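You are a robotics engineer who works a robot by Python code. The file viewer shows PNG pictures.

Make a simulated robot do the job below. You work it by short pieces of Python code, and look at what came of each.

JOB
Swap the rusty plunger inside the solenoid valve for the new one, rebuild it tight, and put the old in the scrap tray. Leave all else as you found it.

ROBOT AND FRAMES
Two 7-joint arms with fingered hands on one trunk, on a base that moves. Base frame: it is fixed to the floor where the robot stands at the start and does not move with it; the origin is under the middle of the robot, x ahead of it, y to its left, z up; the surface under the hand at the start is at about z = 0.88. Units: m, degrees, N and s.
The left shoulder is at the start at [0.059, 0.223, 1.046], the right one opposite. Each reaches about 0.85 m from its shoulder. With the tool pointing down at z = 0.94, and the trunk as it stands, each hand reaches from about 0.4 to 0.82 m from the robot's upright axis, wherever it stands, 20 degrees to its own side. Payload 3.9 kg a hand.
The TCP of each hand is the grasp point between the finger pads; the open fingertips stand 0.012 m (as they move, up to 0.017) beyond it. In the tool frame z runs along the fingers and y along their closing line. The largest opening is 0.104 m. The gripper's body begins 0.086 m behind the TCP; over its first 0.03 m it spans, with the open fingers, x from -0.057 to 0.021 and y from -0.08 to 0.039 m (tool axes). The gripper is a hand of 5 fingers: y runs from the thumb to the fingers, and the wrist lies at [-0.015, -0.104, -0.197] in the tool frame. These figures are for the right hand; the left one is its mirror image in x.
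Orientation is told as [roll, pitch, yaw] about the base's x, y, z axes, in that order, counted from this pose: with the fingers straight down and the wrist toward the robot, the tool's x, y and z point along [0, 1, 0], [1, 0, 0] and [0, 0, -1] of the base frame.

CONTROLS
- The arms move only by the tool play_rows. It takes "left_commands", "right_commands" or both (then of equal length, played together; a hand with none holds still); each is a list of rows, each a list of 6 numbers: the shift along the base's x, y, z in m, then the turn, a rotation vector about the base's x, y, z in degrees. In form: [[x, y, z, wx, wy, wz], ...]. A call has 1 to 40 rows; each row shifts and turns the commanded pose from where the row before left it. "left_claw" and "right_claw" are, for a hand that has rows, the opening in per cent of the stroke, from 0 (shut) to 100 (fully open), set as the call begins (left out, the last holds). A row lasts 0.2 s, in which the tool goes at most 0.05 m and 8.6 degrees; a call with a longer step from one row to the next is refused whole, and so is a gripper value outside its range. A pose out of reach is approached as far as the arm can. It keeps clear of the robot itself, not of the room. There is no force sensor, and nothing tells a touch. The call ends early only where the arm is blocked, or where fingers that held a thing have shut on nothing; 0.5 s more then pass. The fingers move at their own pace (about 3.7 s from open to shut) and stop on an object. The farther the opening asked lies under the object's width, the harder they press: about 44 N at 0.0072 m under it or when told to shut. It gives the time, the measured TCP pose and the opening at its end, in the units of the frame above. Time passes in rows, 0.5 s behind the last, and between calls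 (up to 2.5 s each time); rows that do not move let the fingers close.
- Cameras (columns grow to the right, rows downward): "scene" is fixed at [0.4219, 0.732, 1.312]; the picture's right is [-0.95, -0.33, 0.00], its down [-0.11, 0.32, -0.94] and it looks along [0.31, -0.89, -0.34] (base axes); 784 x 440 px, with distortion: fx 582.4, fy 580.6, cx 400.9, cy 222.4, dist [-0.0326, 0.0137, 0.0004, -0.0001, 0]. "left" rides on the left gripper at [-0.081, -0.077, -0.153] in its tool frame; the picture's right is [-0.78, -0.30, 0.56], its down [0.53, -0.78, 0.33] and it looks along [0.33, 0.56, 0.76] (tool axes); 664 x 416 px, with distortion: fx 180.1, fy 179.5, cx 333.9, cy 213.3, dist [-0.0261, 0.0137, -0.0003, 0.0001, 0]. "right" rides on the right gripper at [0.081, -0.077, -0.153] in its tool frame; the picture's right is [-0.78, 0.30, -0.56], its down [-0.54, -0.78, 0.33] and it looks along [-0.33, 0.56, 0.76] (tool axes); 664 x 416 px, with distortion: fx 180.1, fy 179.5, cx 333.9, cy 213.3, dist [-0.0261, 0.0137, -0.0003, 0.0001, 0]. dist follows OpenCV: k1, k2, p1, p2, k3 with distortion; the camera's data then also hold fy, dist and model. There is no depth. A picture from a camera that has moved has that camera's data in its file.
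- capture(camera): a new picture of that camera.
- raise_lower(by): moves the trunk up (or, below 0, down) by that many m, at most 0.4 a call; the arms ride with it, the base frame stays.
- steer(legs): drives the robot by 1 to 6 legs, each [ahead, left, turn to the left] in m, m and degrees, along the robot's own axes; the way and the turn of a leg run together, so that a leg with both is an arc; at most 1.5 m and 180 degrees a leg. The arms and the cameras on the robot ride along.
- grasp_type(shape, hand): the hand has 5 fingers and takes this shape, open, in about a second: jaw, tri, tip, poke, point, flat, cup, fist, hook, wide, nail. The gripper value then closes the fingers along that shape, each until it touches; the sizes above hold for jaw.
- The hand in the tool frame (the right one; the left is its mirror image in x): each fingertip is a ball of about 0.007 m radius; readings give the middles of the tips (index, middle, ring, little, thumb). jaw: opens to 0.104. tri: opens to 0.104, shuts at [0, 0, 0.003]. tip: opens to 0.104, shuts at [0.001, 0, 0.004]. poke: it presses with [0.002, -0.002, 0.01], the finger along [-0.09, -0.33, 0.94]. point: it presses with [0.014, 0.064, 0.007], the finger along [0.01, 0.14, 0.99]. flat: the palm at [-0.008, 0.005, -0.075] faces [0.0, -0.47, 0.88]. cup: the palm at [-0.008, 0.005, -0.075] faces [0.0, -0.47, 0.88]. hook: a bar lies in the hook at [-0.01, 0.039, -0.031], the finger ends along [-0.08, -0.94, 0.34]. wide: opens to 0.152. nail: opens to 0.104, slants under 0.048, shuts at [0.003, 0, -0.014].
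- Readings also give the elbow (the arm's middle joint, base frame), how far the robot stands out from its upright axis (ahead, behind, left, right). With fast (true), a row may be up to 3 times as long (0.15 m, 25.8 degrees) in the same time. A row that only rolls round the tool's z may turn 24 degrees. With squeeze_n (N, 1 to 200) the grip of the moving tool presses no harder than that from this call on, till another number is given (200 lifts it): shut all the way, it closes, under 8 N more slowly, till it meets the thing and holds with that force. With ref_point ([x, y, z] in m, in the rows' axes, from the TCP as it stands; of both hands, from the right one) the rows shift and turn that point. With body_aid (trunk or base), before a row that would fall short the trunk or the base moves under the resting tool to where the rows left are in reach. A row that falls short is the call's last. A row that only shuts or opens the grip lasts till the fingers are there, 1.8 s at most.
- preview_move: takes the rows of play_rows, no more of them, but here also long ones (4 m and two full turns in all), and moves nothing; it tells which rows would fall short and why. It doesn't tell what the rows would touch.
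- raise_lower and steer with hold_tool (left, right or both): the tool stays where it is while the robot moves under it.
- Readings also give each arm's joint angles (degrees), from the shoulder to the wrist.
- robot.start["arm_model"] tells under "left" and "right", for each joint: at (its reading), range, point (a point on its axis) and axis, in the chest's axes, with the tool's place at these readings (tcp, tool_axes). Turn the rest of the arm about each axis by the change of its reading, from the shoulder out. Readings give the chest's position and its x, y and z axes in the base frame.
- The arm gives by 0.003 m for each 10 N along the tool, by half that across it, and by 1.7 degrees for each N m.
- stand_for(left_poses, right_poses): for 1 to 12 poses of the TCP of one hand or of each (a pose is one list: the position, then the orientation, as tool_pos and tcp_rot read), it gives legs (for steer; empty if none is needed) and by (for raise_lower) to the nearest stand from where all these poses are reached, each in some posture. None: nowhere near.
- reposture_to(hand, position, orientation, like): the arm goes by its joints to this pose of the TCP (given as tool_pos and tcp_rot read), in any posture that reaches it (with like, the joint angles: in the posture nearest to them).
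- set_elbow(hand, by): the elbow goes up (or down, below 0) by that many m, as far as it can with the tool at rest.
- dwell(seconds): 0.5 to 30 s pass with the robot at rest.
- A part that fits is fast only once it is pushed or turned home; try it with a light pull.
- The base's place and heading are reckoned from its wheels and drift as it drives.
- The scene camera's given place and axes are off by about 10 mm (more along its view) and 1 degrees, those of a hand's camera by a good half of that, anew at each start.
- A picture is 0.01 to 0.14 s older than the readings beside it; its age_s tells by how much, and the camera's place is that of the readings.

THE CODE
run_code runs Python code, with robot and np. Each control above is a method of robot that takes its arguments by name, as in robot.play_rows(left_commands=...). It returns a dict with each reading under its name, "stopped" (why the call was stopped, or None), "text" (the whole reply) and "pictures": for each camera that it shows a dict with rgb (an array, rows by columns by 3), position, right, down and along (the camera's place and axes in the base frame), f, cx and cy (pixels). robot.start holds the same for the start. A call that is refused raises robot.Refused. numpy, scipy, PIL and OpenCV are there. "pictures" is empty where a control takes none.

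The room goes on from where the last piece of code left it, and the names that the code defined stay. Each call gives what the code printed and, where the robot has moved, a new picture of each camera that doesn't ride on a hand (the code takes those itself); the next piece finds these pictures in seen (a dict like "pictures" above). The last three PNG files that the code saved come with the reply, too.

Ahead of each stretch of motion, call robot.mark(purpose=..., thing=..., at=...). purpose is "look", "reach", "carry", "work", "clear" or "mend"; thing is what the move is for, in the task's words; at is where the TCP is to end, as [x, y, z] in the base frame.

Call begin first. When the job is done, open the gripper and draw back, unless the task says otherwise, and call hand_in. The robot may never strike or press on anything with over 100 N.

Request:
begin()

```text
The code runs in /workdir/runs/start0.
t: 0.0
left_tool_pos: [0.5434, 0.2652, 1.155]
left_tcp_rot: [-0.1, 0.0, 0.0]
left_opening: 0.1035
left_shape: jaw
left_fingertips: [[-0.0058, 0.0579, 0.0026], [0.0111, 0.059, 0.004], [0.0283, 0.0597, -0.0004], [0.0432, 0.0568, -0.0189], [0.0, -0.0593, 0.0021]]
left_joint angles: [110.7, 38.6, -43.8, 85.9, 65.3, -115.3, 33.3]
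left_elbow: [0.3173, 0.4164, 1.1096]
right_tool_pos: [0.5379, -0.1681, 1.1443]
right_tcp_rot: [0.1, 0.0, 0.0]
right_opening: 0.1037
right_shape: jaw
right_fingertips: [[0.0059, 0.0583, 0.0032], [-0.0115, 0.0589, 0.0045], [-0.0277, 0.0587, 0.0001], [-0.0425, 0.0566, -0.0189], [-0.0003, -0.0592, 0.0019]]
right_joint angles: [116.7, 32.4, -56.7, 89.4, -108.5, 110.8, -131.5]
right_elbow: [0.3283, -0.3822, 1.1431]
trunk travel left (down, up): [-0.171, 0.22]
robot x, y, heading: [0.0015, 0.0002, -0.0]
stands out: [0.619, 0.425, 0.497, 0.464]
chest position: [0.023, -0.0001, 1.052]
chest axes: [[0.9846, -0.0001, -0.1748], [0.0, 1.0, -0.0003], [0.1748, 0.0003, 0.9846]]
at 0 s; pictures: scene
```

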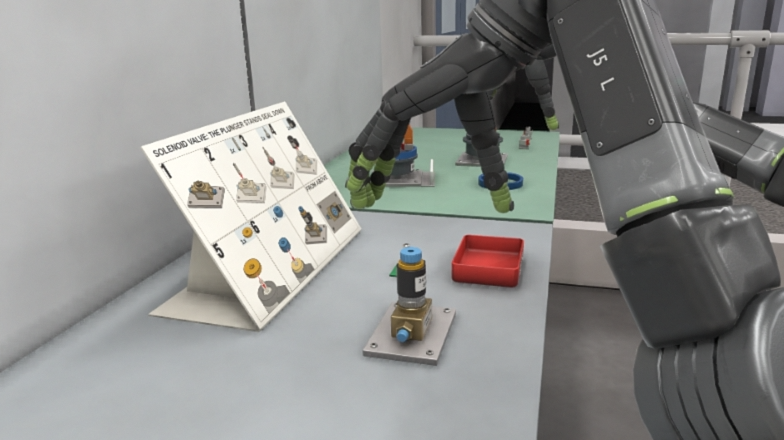

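```python
from PIL import Image
import cv2, json
def save(p,name,scale=1,crop=None):
    im=Image.fromarray(p['rgb'])
    if crop: im=im.crop(crop)
    if scale!=1: im=im.resize((int(im.width*scale),int(im.height*scale)),Image.LANCZOS)
    im.save(name)
s=robot.capture(camera='scene'); print(s.keys())
S0=s['pictures']['scene']; print({k:v for k,v in S0.items() if k!='rgb'})
L0=robot.capture(camera='left')['pictures']['left']
R0=robot.capture(camera='right')['pictures']['right']
print({k:v for k,v in L0.items() if k!='rgb'})
print({k:v for k,v in R0.items() if k!='rgb'})
save(S0,'s.png',4,(130,90,380,340)); save(L0,'l.png',2); save(R0,'r.png',2)
print(robot.start['arm_model'])
```

```text
dict_keys(['stopped', 'text', 'taken', 'pictures'])
{'position': array([0.4219, 0.732 , 1.312 ]), 'right': array([-0.9451, -0.3267,  0.    ]), 'down': array([-0.1107,  0.3202, -0.9409]), 'along': array([ 0.3074, -0.8892, -0.3387]), 'f': 582.4, 'cx': 400.9, 'cy': 222.4, 'fy': 580.6, 'dist': array([-0.0326,  0.0137,  0.0004, -0.0001,  0.    ]), 'model': 'radial', 'age_s': 0.069}
{'position': array([0.4676, 0.1846, 1.3082]), 'right': array([-0.2964, -0.7765, -0.556 ]), 'down': array([-0.7768,  0.5347, -0.3327]), 'along': array([ 0.5556,  0.3333, -0.7617]), 'f': 180.1, 'cx': 333.9, 'cy': 213.3, 'fy': 179.5, 'dist': array([-0.0261,  0.0137, -0.0003,  0.0001,  0.    ]), 'model': 'radial', 'age_s': 0.032}
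{'position': array([ 0.4617, -0.0854,  1.2972]), 'right': array([ 0.2972, -0.7753,  0.5572]), 'down': array([-0.7776, -0.5353, -0.3299]), 'along': array([ 0.554 , -0.3352, -0.762 ]), 'f': 180.1, 'cx': 333.9, 'cy': 213.3, 'fy': 179.5, 'dist': array([-0.0261,  0.0137, -0.0003,  0.0001,  0.    ]), 'model': 'radial', 'age_s': 0.027}
{'left': {'at': [110.71, 38.61, -43.83, 85.95, 65.31, -115.34, 33.34], 'range': [[-66.0, 170.0], [-23.0, 147.0], [-147.0, 147.0], [2.0, 144.0], [-164.0, 164.0], [-115.0, 115.0], [-172.0, 172.0]], 'point': [[0.0373, 0.1532, 0.0004], [0.0373, 0.2227, 0.0004], [0.1091, 0.284, 0.0277], [0.2795, 0.4163, 0.1081], [0.313, 0.3815, 0.1943], [0.3538, 0.2795, 0.3681], [0.3942, 0.2795, 0.3308]], 'axis': [[0.0001, -1.0, -0.0003], [-0.3559, -0.0003, 0.9345], [-0.7302, -0.624, -0.2783], [0.6672, -0.5635, -0.4871], [-0.1984, 0.4959, -0.8454], [-0.3736, -0.8357, -0.4025], [-0.734, 0.001, 0.6792]], 'slides': [False, False, False, False, False, False, False], 'tcp': [0.4916, 0.2643, 0.1926], 'tool_axes': [[0.0004, 1.0, -0.001], [0.9841, -0.0002, 0.1774], [0.1774, -0.0011, -0.9841]]}, 'right': {'at': [116.66, 32.38, -56.73, 89.37, -108.51, 110.84, -131.48], 'range': [[-66.0, 170.0], [-23.0, 147.0], [-147.0, 147.0], [2.0, 144.0], [-164.0, 164.0], [-115.0, 115.0], [-172.0, 172.0]], 'point': [[0.0373, -0.1539, 0.0003], [0.0373, -0.2234, 0.0002], [0.1114, -0.2761, 0.0376], [0.2873, -0.3848, 0.1388], [0.3179, -0.3279, 0.2136], [0.3509, -0.184, 0.3567], [0.3912, -0.1839, 0.3192]], 'axis': [[0.0001, -1.0, -0.0003], [0.4509, 0.0003, -0.8926], [0.7538, -0.5356, 0.3806], [-0.6392, -0.4636, 0.6136], [0.1604, 0.6999, 0.6959], [-0.5102, 0.6624, -0.5486], [0.7326, 0.0005, -0.6807]], 'slides': [False, False, False, False, False, False, False], 'tcp': [0.4883, -0.1688, 0.1808], 'tool_axes':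 [[-0.0004, 1.0, 0.0004], [0.9845, 0.0003, 0.1754], [0.1754, 0.0004, -0.9845]]}}
at 0 s; pictures: s.png, l.png, r.png
```

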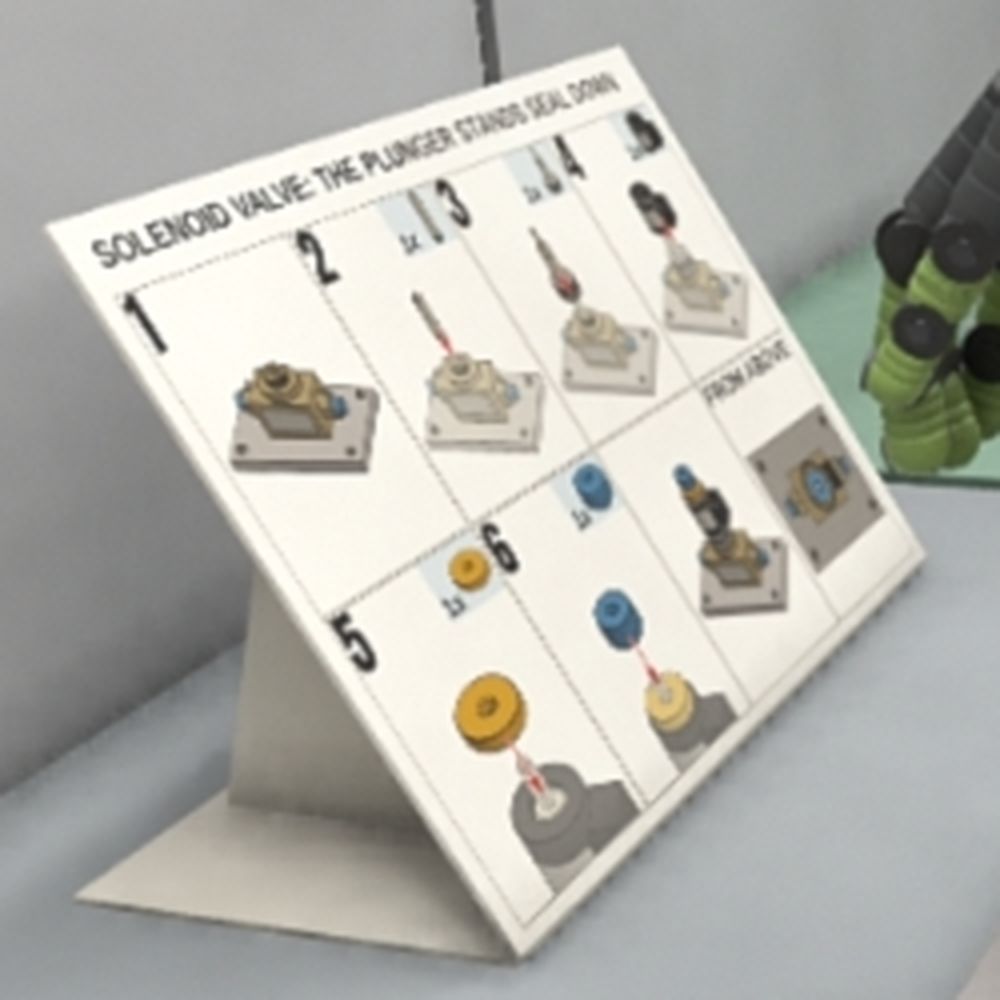

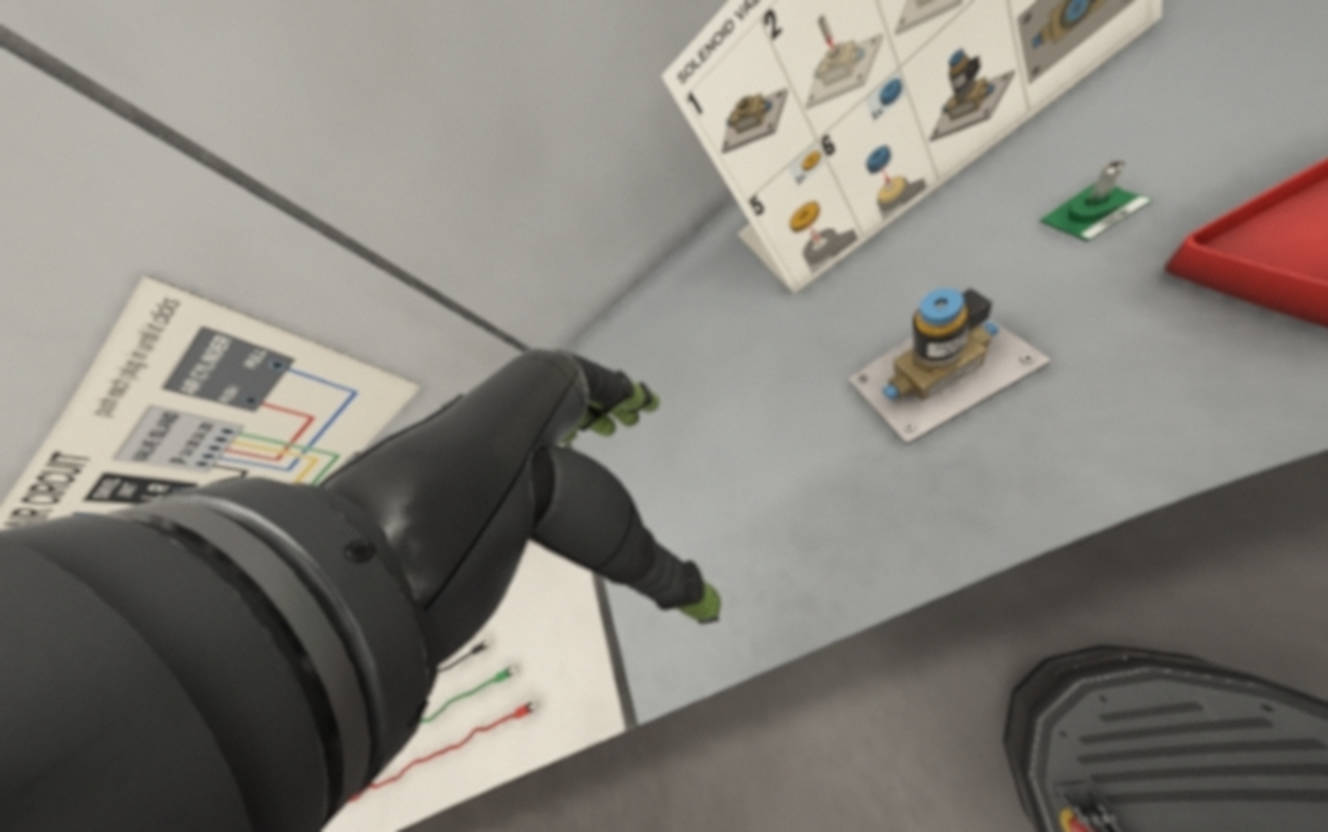

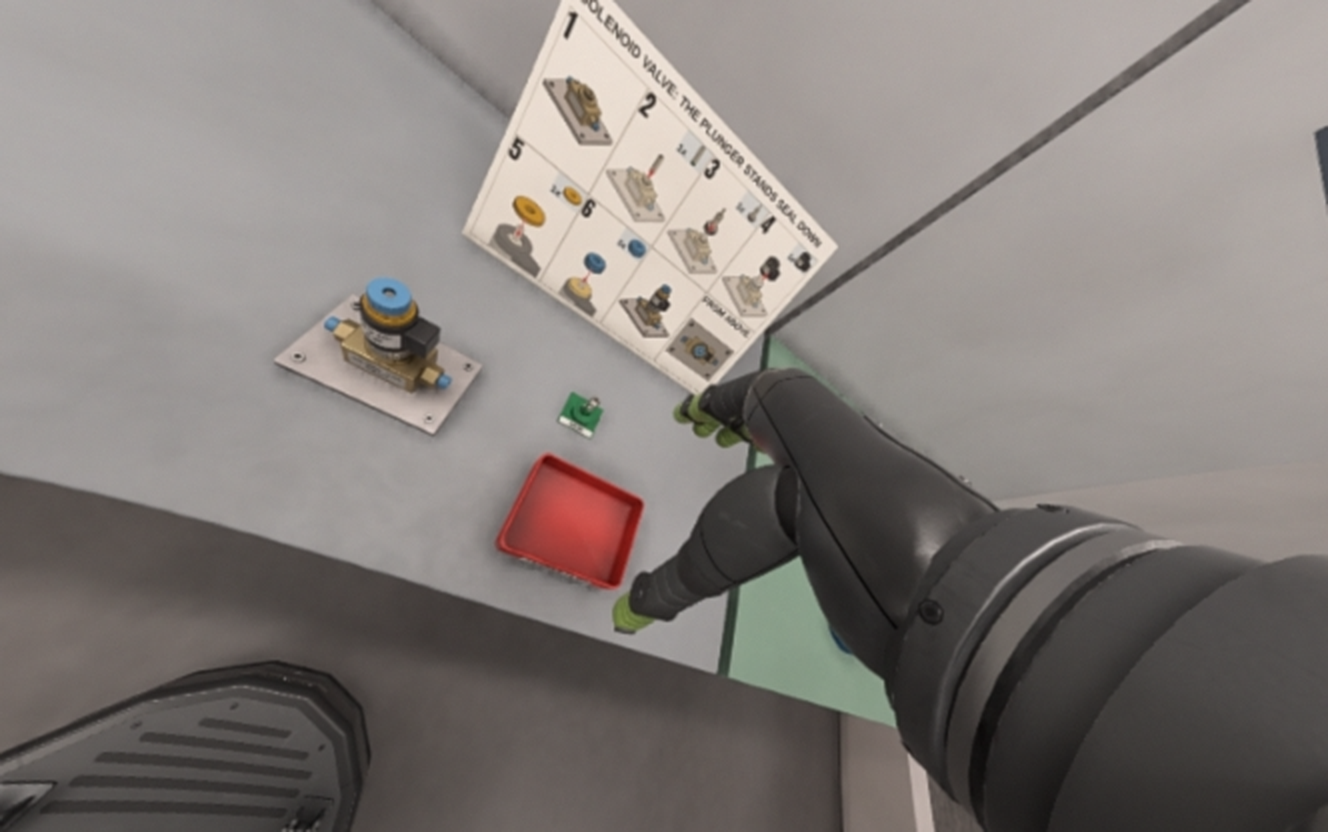

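```python
def cap(cam,n=1):
    ps=[robot.capture(camera=cam)['pictures'][cam] for _ in range(n)]
    p=dict(ps[0]); p['rgb']=np.clip(np.mean([q['rgb'].astype(float) for q in ps],0)+.5,0,255).astype(np.uint8)
    return p
S0=cap('scene',8);L0=cap('left',8);R0=cap('right',8)
save(S0,'s.png',7,(350,225,480,370))
src=np.float32([[141.5,146],[286,101],[361.5,228.5],[260,329.5]])
H=cv2.getPerspectiveTransform(src,np.float32([[0,0],[1500,0],[1500,1000],[0,1000]]))
Image.fromarray(cv2.warpPerspective(S0['rgb'],H,(1500,1000),flags=cv2.INTER_CUBIC)).save('b.png')
save(R0,'r.png',6,(125,120,335,300))
```

```text
at 0 s; pictures: s.png, b.png, r.png
```

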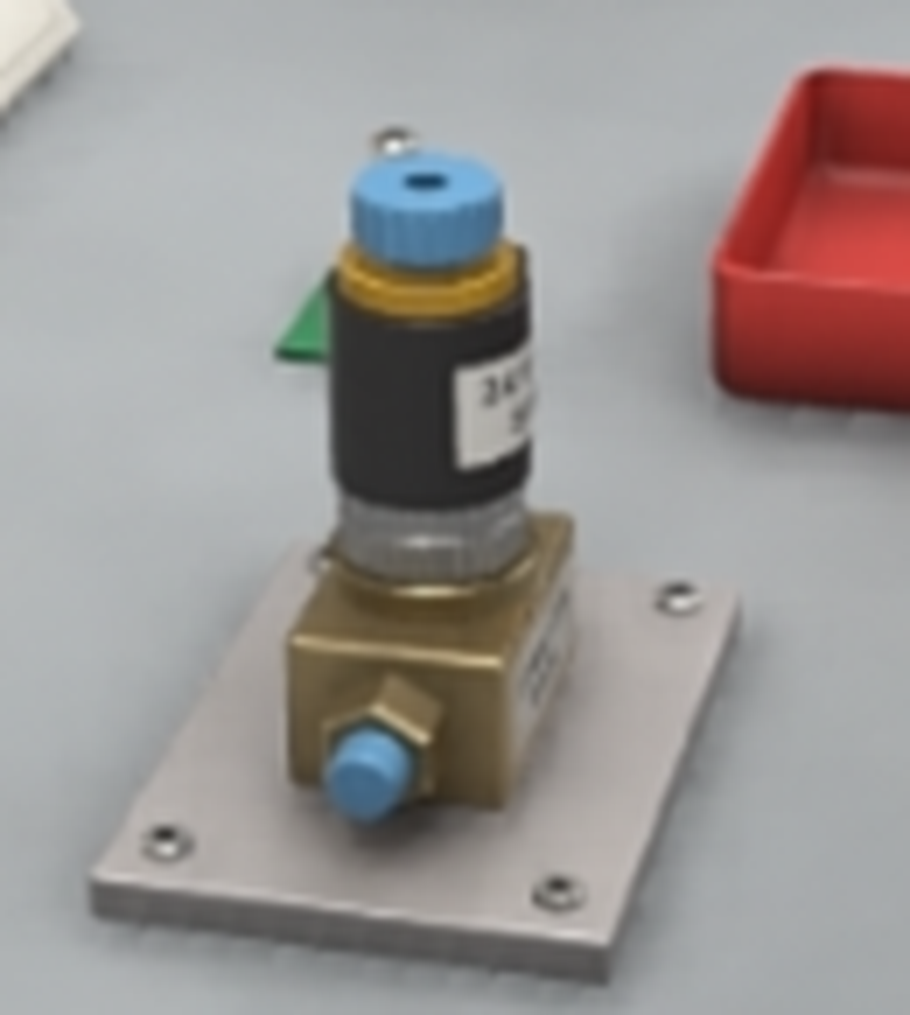

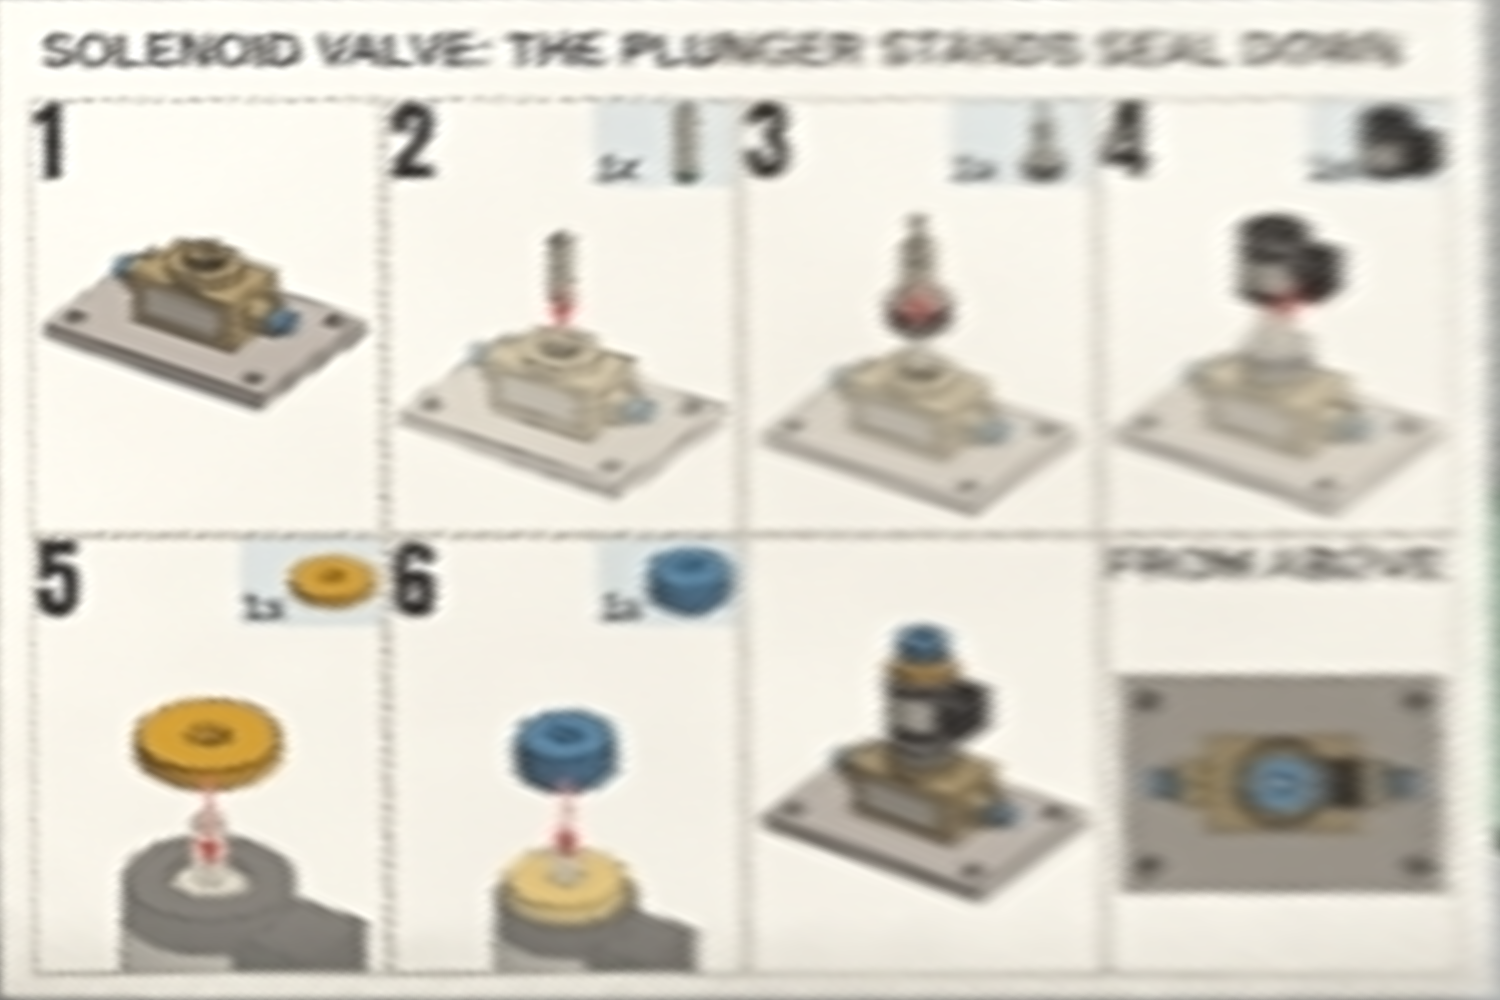

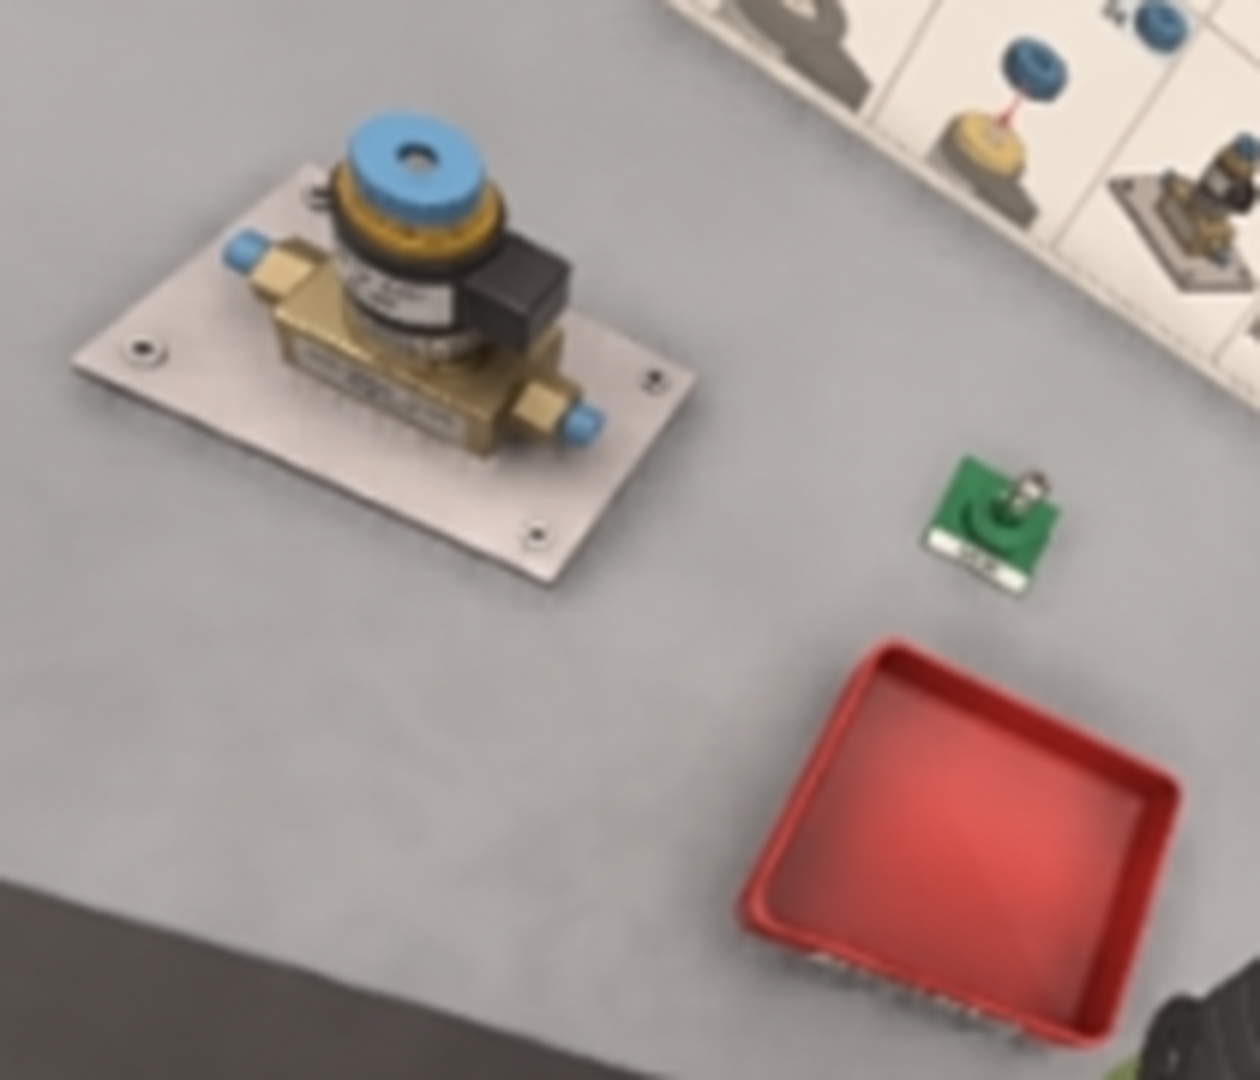

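```python
from scipy.spatial.transform import Rotation as Rot
from scipy.optimize import least_squares
from PIL import ImageDraw
def KM(p): return np.array([[p['f'],0,p['cx']],[0,p['fy'],p['cy']],[0,0,1.]])
def RM(p):
    M=np.array([p['right'],p['down'],p['along']],float); u,_,vt=np.linalg.svd(M); return u@vt
def ray(p,uv):
    n=cv2.undistortPointsIter(np.array([[uv]],float),KM(p),np.array(p['dist'],float),None,None,(3,100,1e-10))[0,0]
    d=RM(p).T@np.array([n[0],n[1],1]); return np.array(p['position'],float),d/np.linalg.norm(d)
def proj(p,X):
    X=np.atleast_2d(np.array(X,float)); c=(X-p['position'])@RM(p).T
    return cv2.projectPoints(c,np.zeros(3),np.zeros(3),KM(p),np.array(p['dist'],float))[0][:,0]
def onz(p,uv,z):
    o,d=ray(p,uv); return o+d*(z-o[2])/d[2]
def tri(obs):
    A=np.zeros((3,3));b=np.zeros(3);rs=[]
    for p,uv in obs:
        o,d=ray(p,uv);M=np.eye(3)-np.outer(d,d);A+=M;b+=M@o;rs.append((o,M))
    X=np.linalg.solve(A,b); return X,[round(float(np.linalg.norm(M@(X-o))),4) for o,M in rs]
def zoom(p,name,box,scale,pts=None,grid=10,lines=None):
    x0,y0,x1,y1=[int(v) for v in box]
    im=Image.fromarray(p['rgb']).crop((x0,y0,x1,y1)).resize(((x1-x0)*scale,(y1-y0)*scale),Image.BICUBIC)
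    d=ImageDraw.Draw(im)
    f=lambda u,v:((u-x0+.5)*scale,(v-y0+.5)*scale)
    if grid:
        for u in range((x0//grid+1)*grid,x1,grid):
            a=f(u,y0)[0]; d.line([(a,0),(a,8)],fill=(255,255,0)); d.text((a-8,10),str(u),fill=(255,255,0))
        for v in range((y0//grid+1)*grid,y1,grid):
            a=f(x0,v)[1]; d.line([(0,a),(8,a)],fill=(255,255,0)); d.text((10,a-5),str(v),fill=(255,255,0))
    if pts is not None:
        for u,v in pts:
            a,b=f(u,v); d.ellipse([a-2,b-2,a+2,b+2],fill=(255,0,255))
    if lines is not None:
        for ln in lines: d.line([f(u,v) for u,v in ln],fill=(255,0,255),width=1)
    if name: im.save(name)
    return im
zoom(L0,'l.png',(415,70,595,230),7)
zoom(R0,'r.png',(130,130,310,230),8)
zoom(S0,'s.png',(355,235,465,370),8)
```

```text
at 0 s; pictures: l.png, r.png, s.png
```

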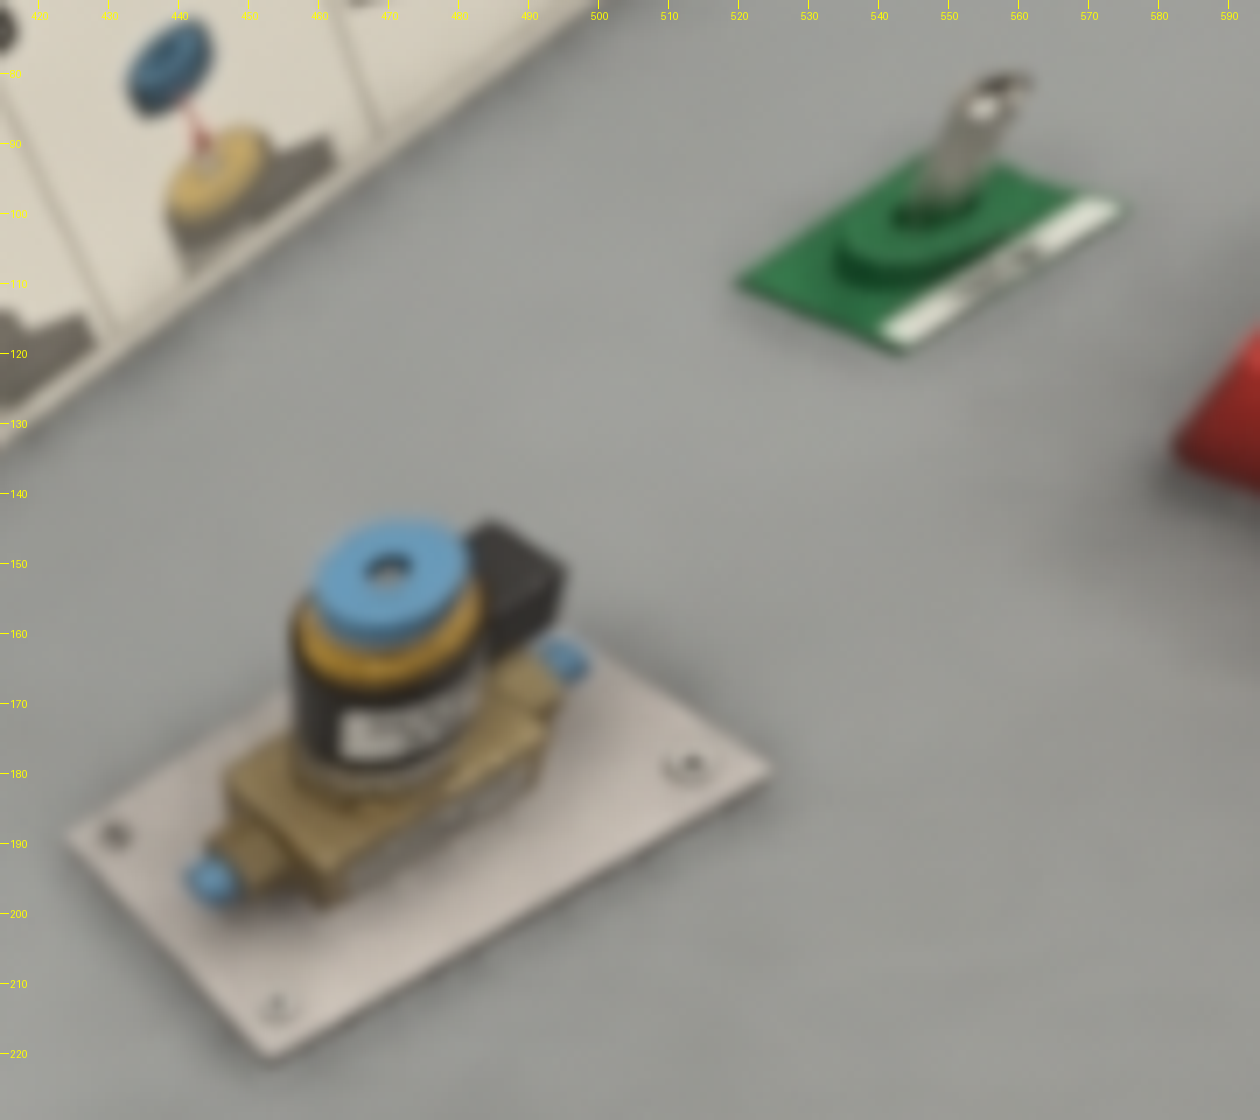

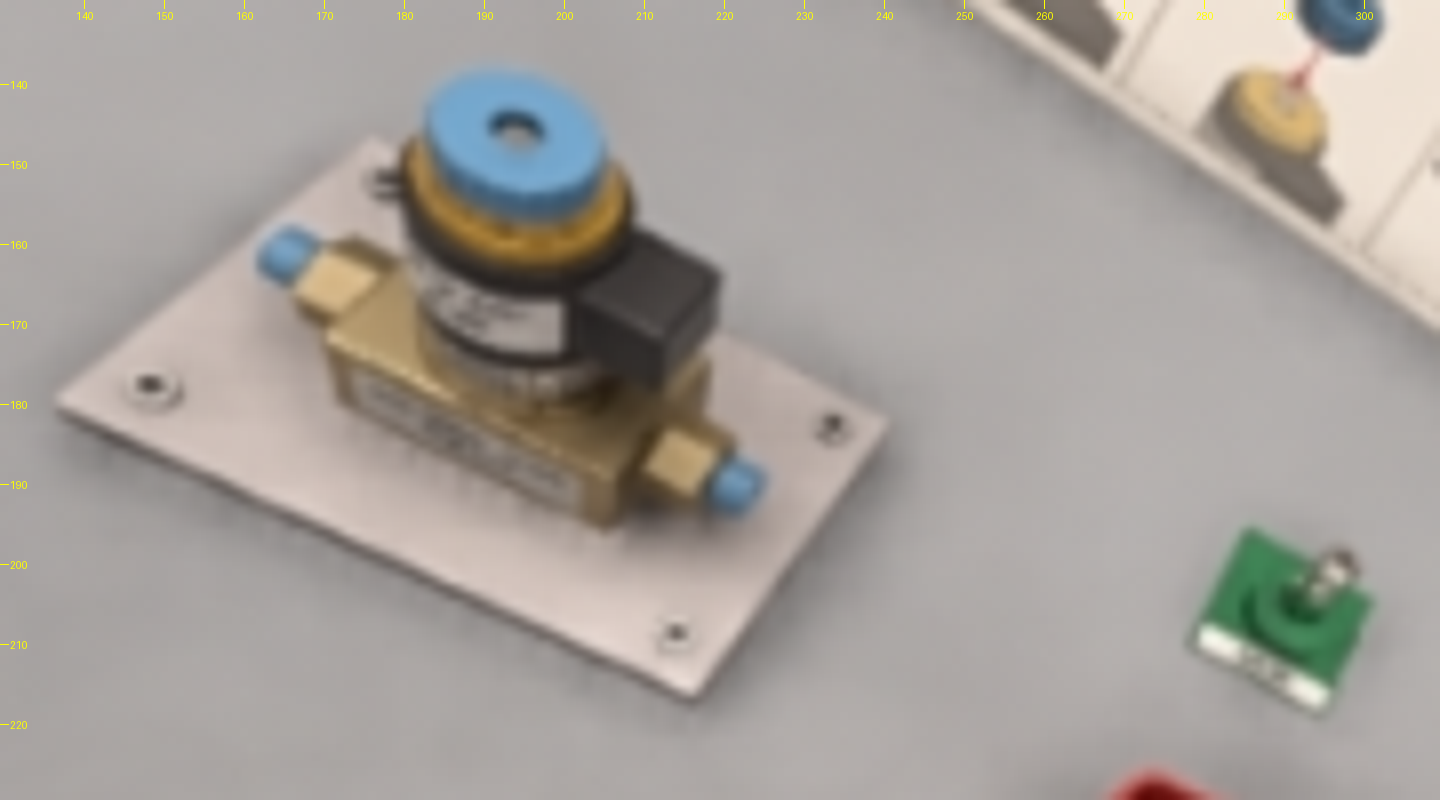

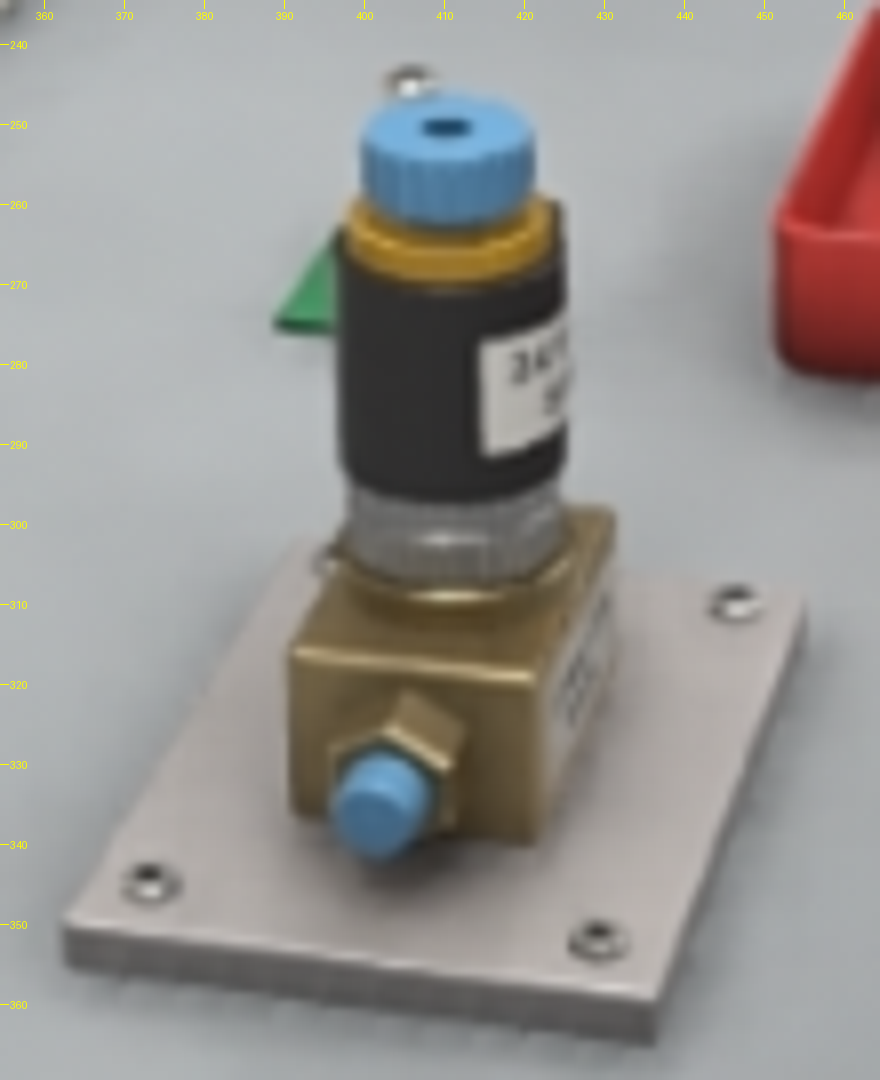

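```python
def zp(box,sc): return lambda a,b:(box[0]+a/sc-.5,box[1]+b/sc-.5)
l=zp((415,70),7); r=zp((130,130),8); s=zp((355,235),8)
P0={
'nut':dict(L=l(390,570),R=r(516,128),S=s(447,128)),
'cNL':dict(L=l(270,1060),R=r(54,402),S=s(659,998)),
'cNR':dict(L=l(775,768),R=r(697,697),S=s(808,590)),
'cFL':dict(L=l(64,838),R=r(374,136),S=s(61,921)),
'cFR':dict(R=r(890,420),S=s(295,536)),
'sNL':dict(L=l(278,1005),R=r(150,384),S=s(598,930)),
'sNR':dict(L=l(691,765),R=r(676,633),S=s(736,594)),
'sFL':dict(L=l(115,832),S=s(149,873)),
'pl':dict(L=l(1000,87),R=r(1339,565),S=s(411,75)),
'gFL':dict(L=l(733,283),R=r(1250,526),S=s(273,320)),
'gNL':dict(L=l(903,355),R=r(1186,648)),
'gNR':dict(L=l(1134,205),R=r(1325,716)),
}
C0=dict(L=L0,R=R0,S=S0)
for k,v in P0.items():
    X,e=tri([(C0[c],uv) for c,uv in v.items()]); 
    print(k,X.round(4),e, tri([(C0[c],v[c]) for c in 'LR'])[0].round(4) if 'L' in v and 'R' in v else '')
Rbase=np.array([[0,1,0],[1,0,0],[0,0,-1.]]).T
def toolR(rpy): return Rot.from_euler('xyz',rpy,degrees=True).as_matrix()@Rbase
st=robot.start
def tips(st,h): return np.array(st[h+'_tool_pos'])+np.array(st[h+'_fingertips'])@toolR(st[h+'_tcp_rot']).T
print(st.keys())
zoom(S0,'s.png',(320,60,580,230),5,pts=np.vstack([proj(S0,tips(st,'left')),proj(S0,tips(st,'right'))]))
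zoom(R0,'r.png',(280,170,420,330),7,pts=proj(R0,tips(st,'right')))
zoom(L0,'l.png',(260,170,400,330),7,pts=proj(L0,tips(st,'left')))
```

```text
nut [0.6385 0.0512 1.006 ] [0.0062, 0.0093, 0.0099] [0.6421 0.0521 0.9904]
cNL [0.5834 0.1164 0.8908] [0.0094, 0.0101, 0.007] [0.5888 0.1218 0.8624]
cNR [ 0.5917 -0.0199  0.8921] [0.0097, 0.0094, 0.0088] [ 0.5969 -0.0224  0.8628]
cFL [0.6822 0.1231 0.888 ] [0.0076, 0.0104, 0.0082] [0.6907 0.1277 0.8637]
cFR [ 0.6894 -0.0181  0.8915] [0.0081, 0.0081] 
sNL [0.5958 0.1064 0.8946] [0.0089, 0.0101, 0.0075] [0.6012 0.1109 0.8677]
sNR [ 0.602  -0.0073  0.8957] [0.0096, 0.0093, 0.009] [ 0.6077 -0.0091  0.8669]
sFL [0.6697 0.1202 0.9051] [0.0022, 0.0022] 
pl [ 0.7067 -0.1404  0.9326] [0.007, 0.0091, 0.012] [ 0.7126 -0.1472  0.9125]
gFL [ 0.7308 -0.1157  0.8828] [0.0079, 0.0084, 0.0108] [ 0.7401 -0.1223  0.8583]
gNL [ 0.6883 -0.1255  0.857 ] [0.0025, 0.0025] [ 0.6883 -0.1255  0.857 ]
gNR [ 0.692  -0.1765  0.8586] [0.0015, 0.0015] [ 0.692  -0.1765  0.8586]
dict_keys(['stopped', 'text', 't', 'left_tool_pos', 'left_tcp_rot', 'left_opening', 'left_shape', 'left_fingertips', 'left_joint angles', 'left_elbow', 'right_tool_pos', 'right_tcp_rot', 'right_opening', 'right_shape', 'right_fingertips', 'right_joint angles', 'right_elbow', 'trunk travel left (down, up)', 'robot x, y, heading', 'stands out', 'chest position', 'chest axes', 'pictures', 'arm_model'])
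at 0 s; pictures: s.png, r.png, l.png
```

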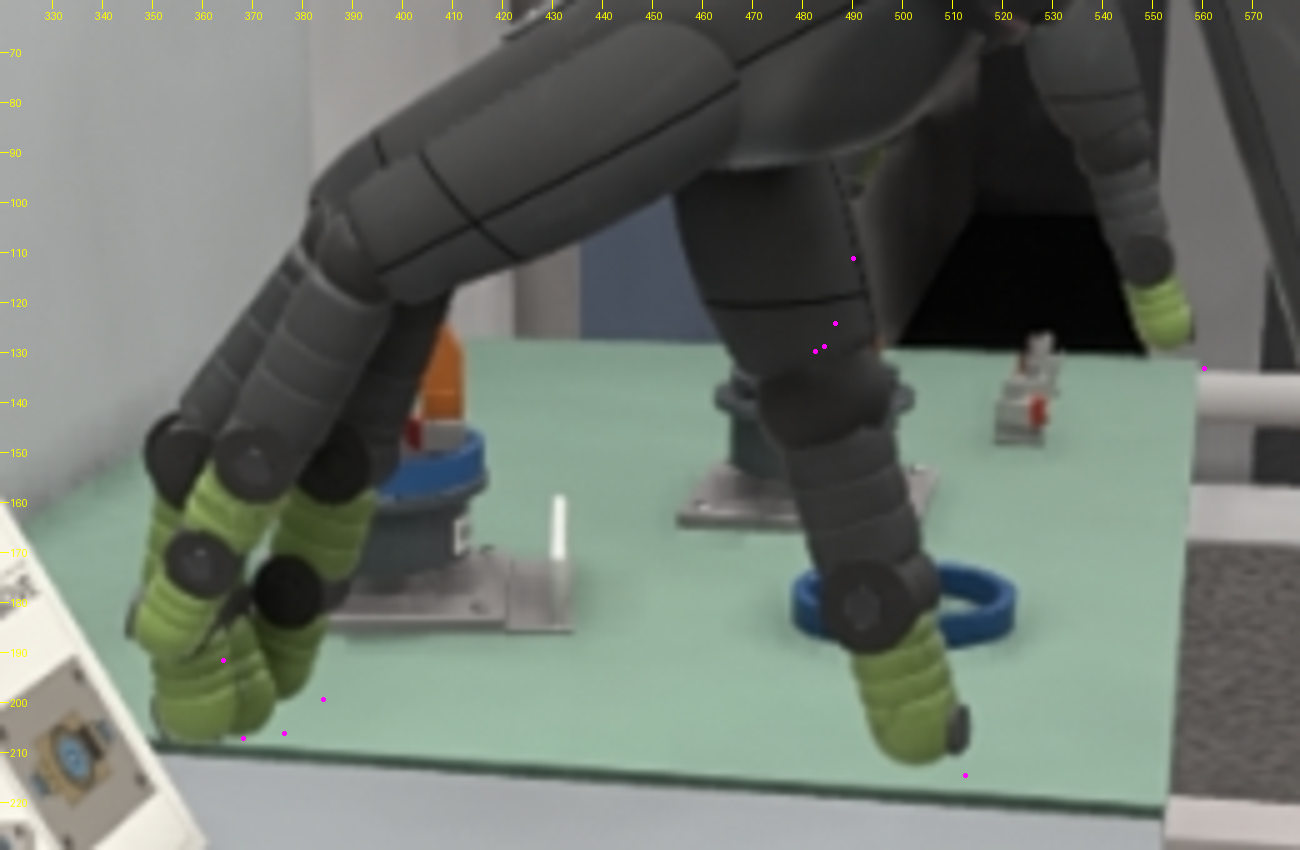

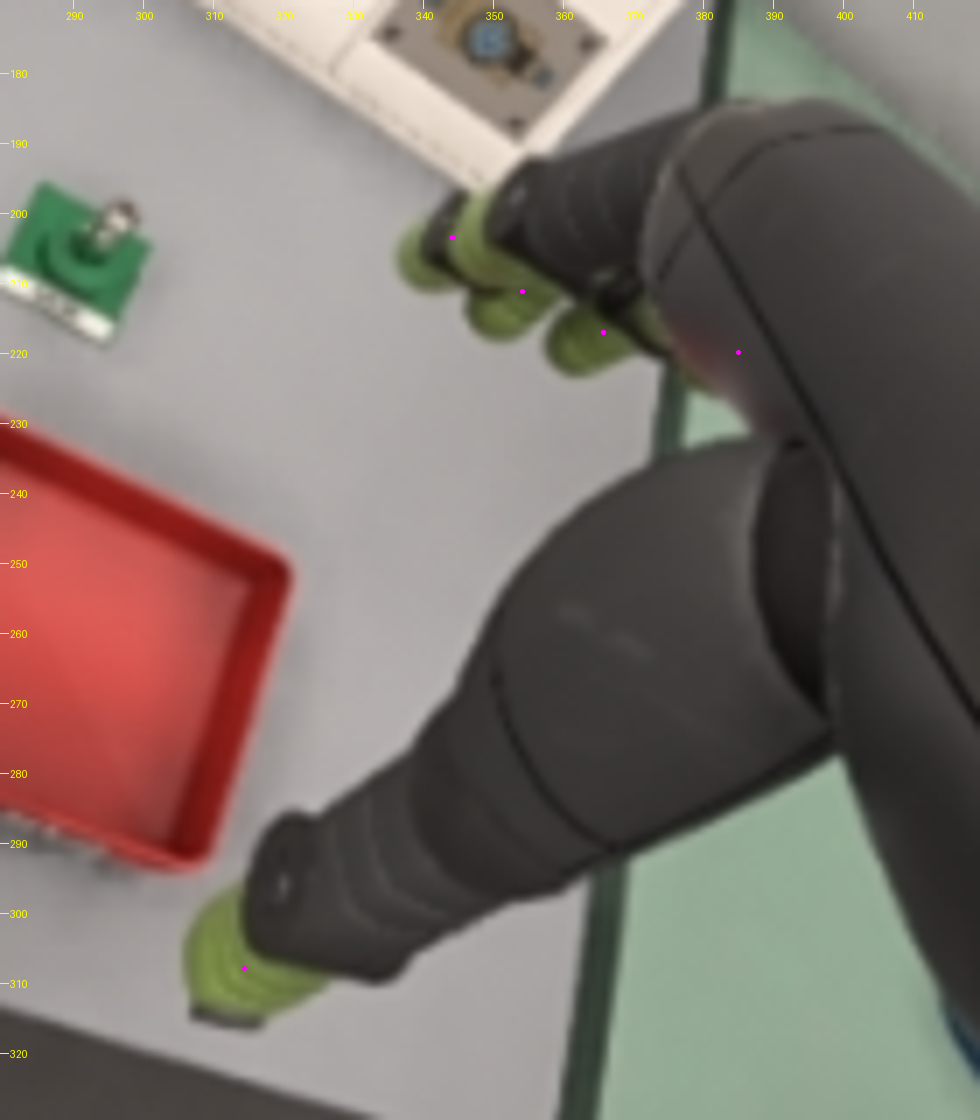

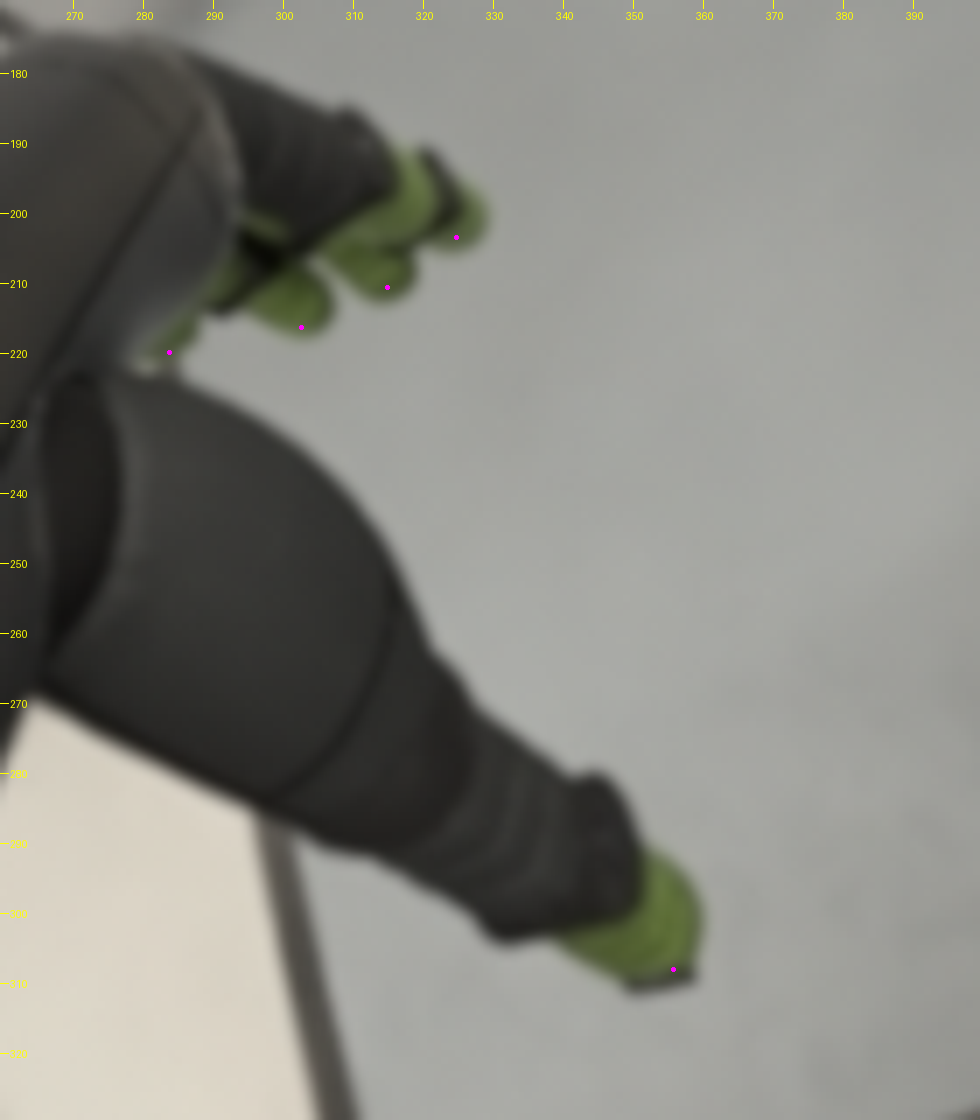

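```python
def sheet(items,name,half=12,sc=12,cols=5):
    n=len(items);rows=(n+cols-1)//cols;w=2*half*sc
    im=Image.new('RGB',(cols*w,rows*w))
    for i,(p,uv,lab) in enumerate(items):
        u,v=int(round(uv[0])),int(round(uv[1]))
        z=zoom(p,None,(u-half,v-half,u+half,v+half),sc,pts=[uv],grid=5)
        ImageDraw.Draw(z).text((w//2-40,w-14),f'{lab} {uv[0]:.1f},{uv[1]:.1f}',fill=(0,255,255))
        im.paste(z,((i%cols)*w,(i//cols)*w))
    im.save(name)
sheet([(S0,(141,145.5),'TL'),(S0,(285,100.5),'TR'),(S0,(361.5,228),'BR'),(S0,(260,329.5),'BL'),(L0,(330.5,37),'TL'),(L0,(396,145),'BL'),(L0,(581,8),'BR'),(R0,(418,122.5),'TR'),(R0,(231,116),'BL'),(S0,(148.5,313.5),'foot'),(L0,(369,117),'foot'),(S0,(552,221.5),'edge'),(R0,(359,336),'edge')],'a.png')
```

```text
at 0 s; pictures: a.png
```

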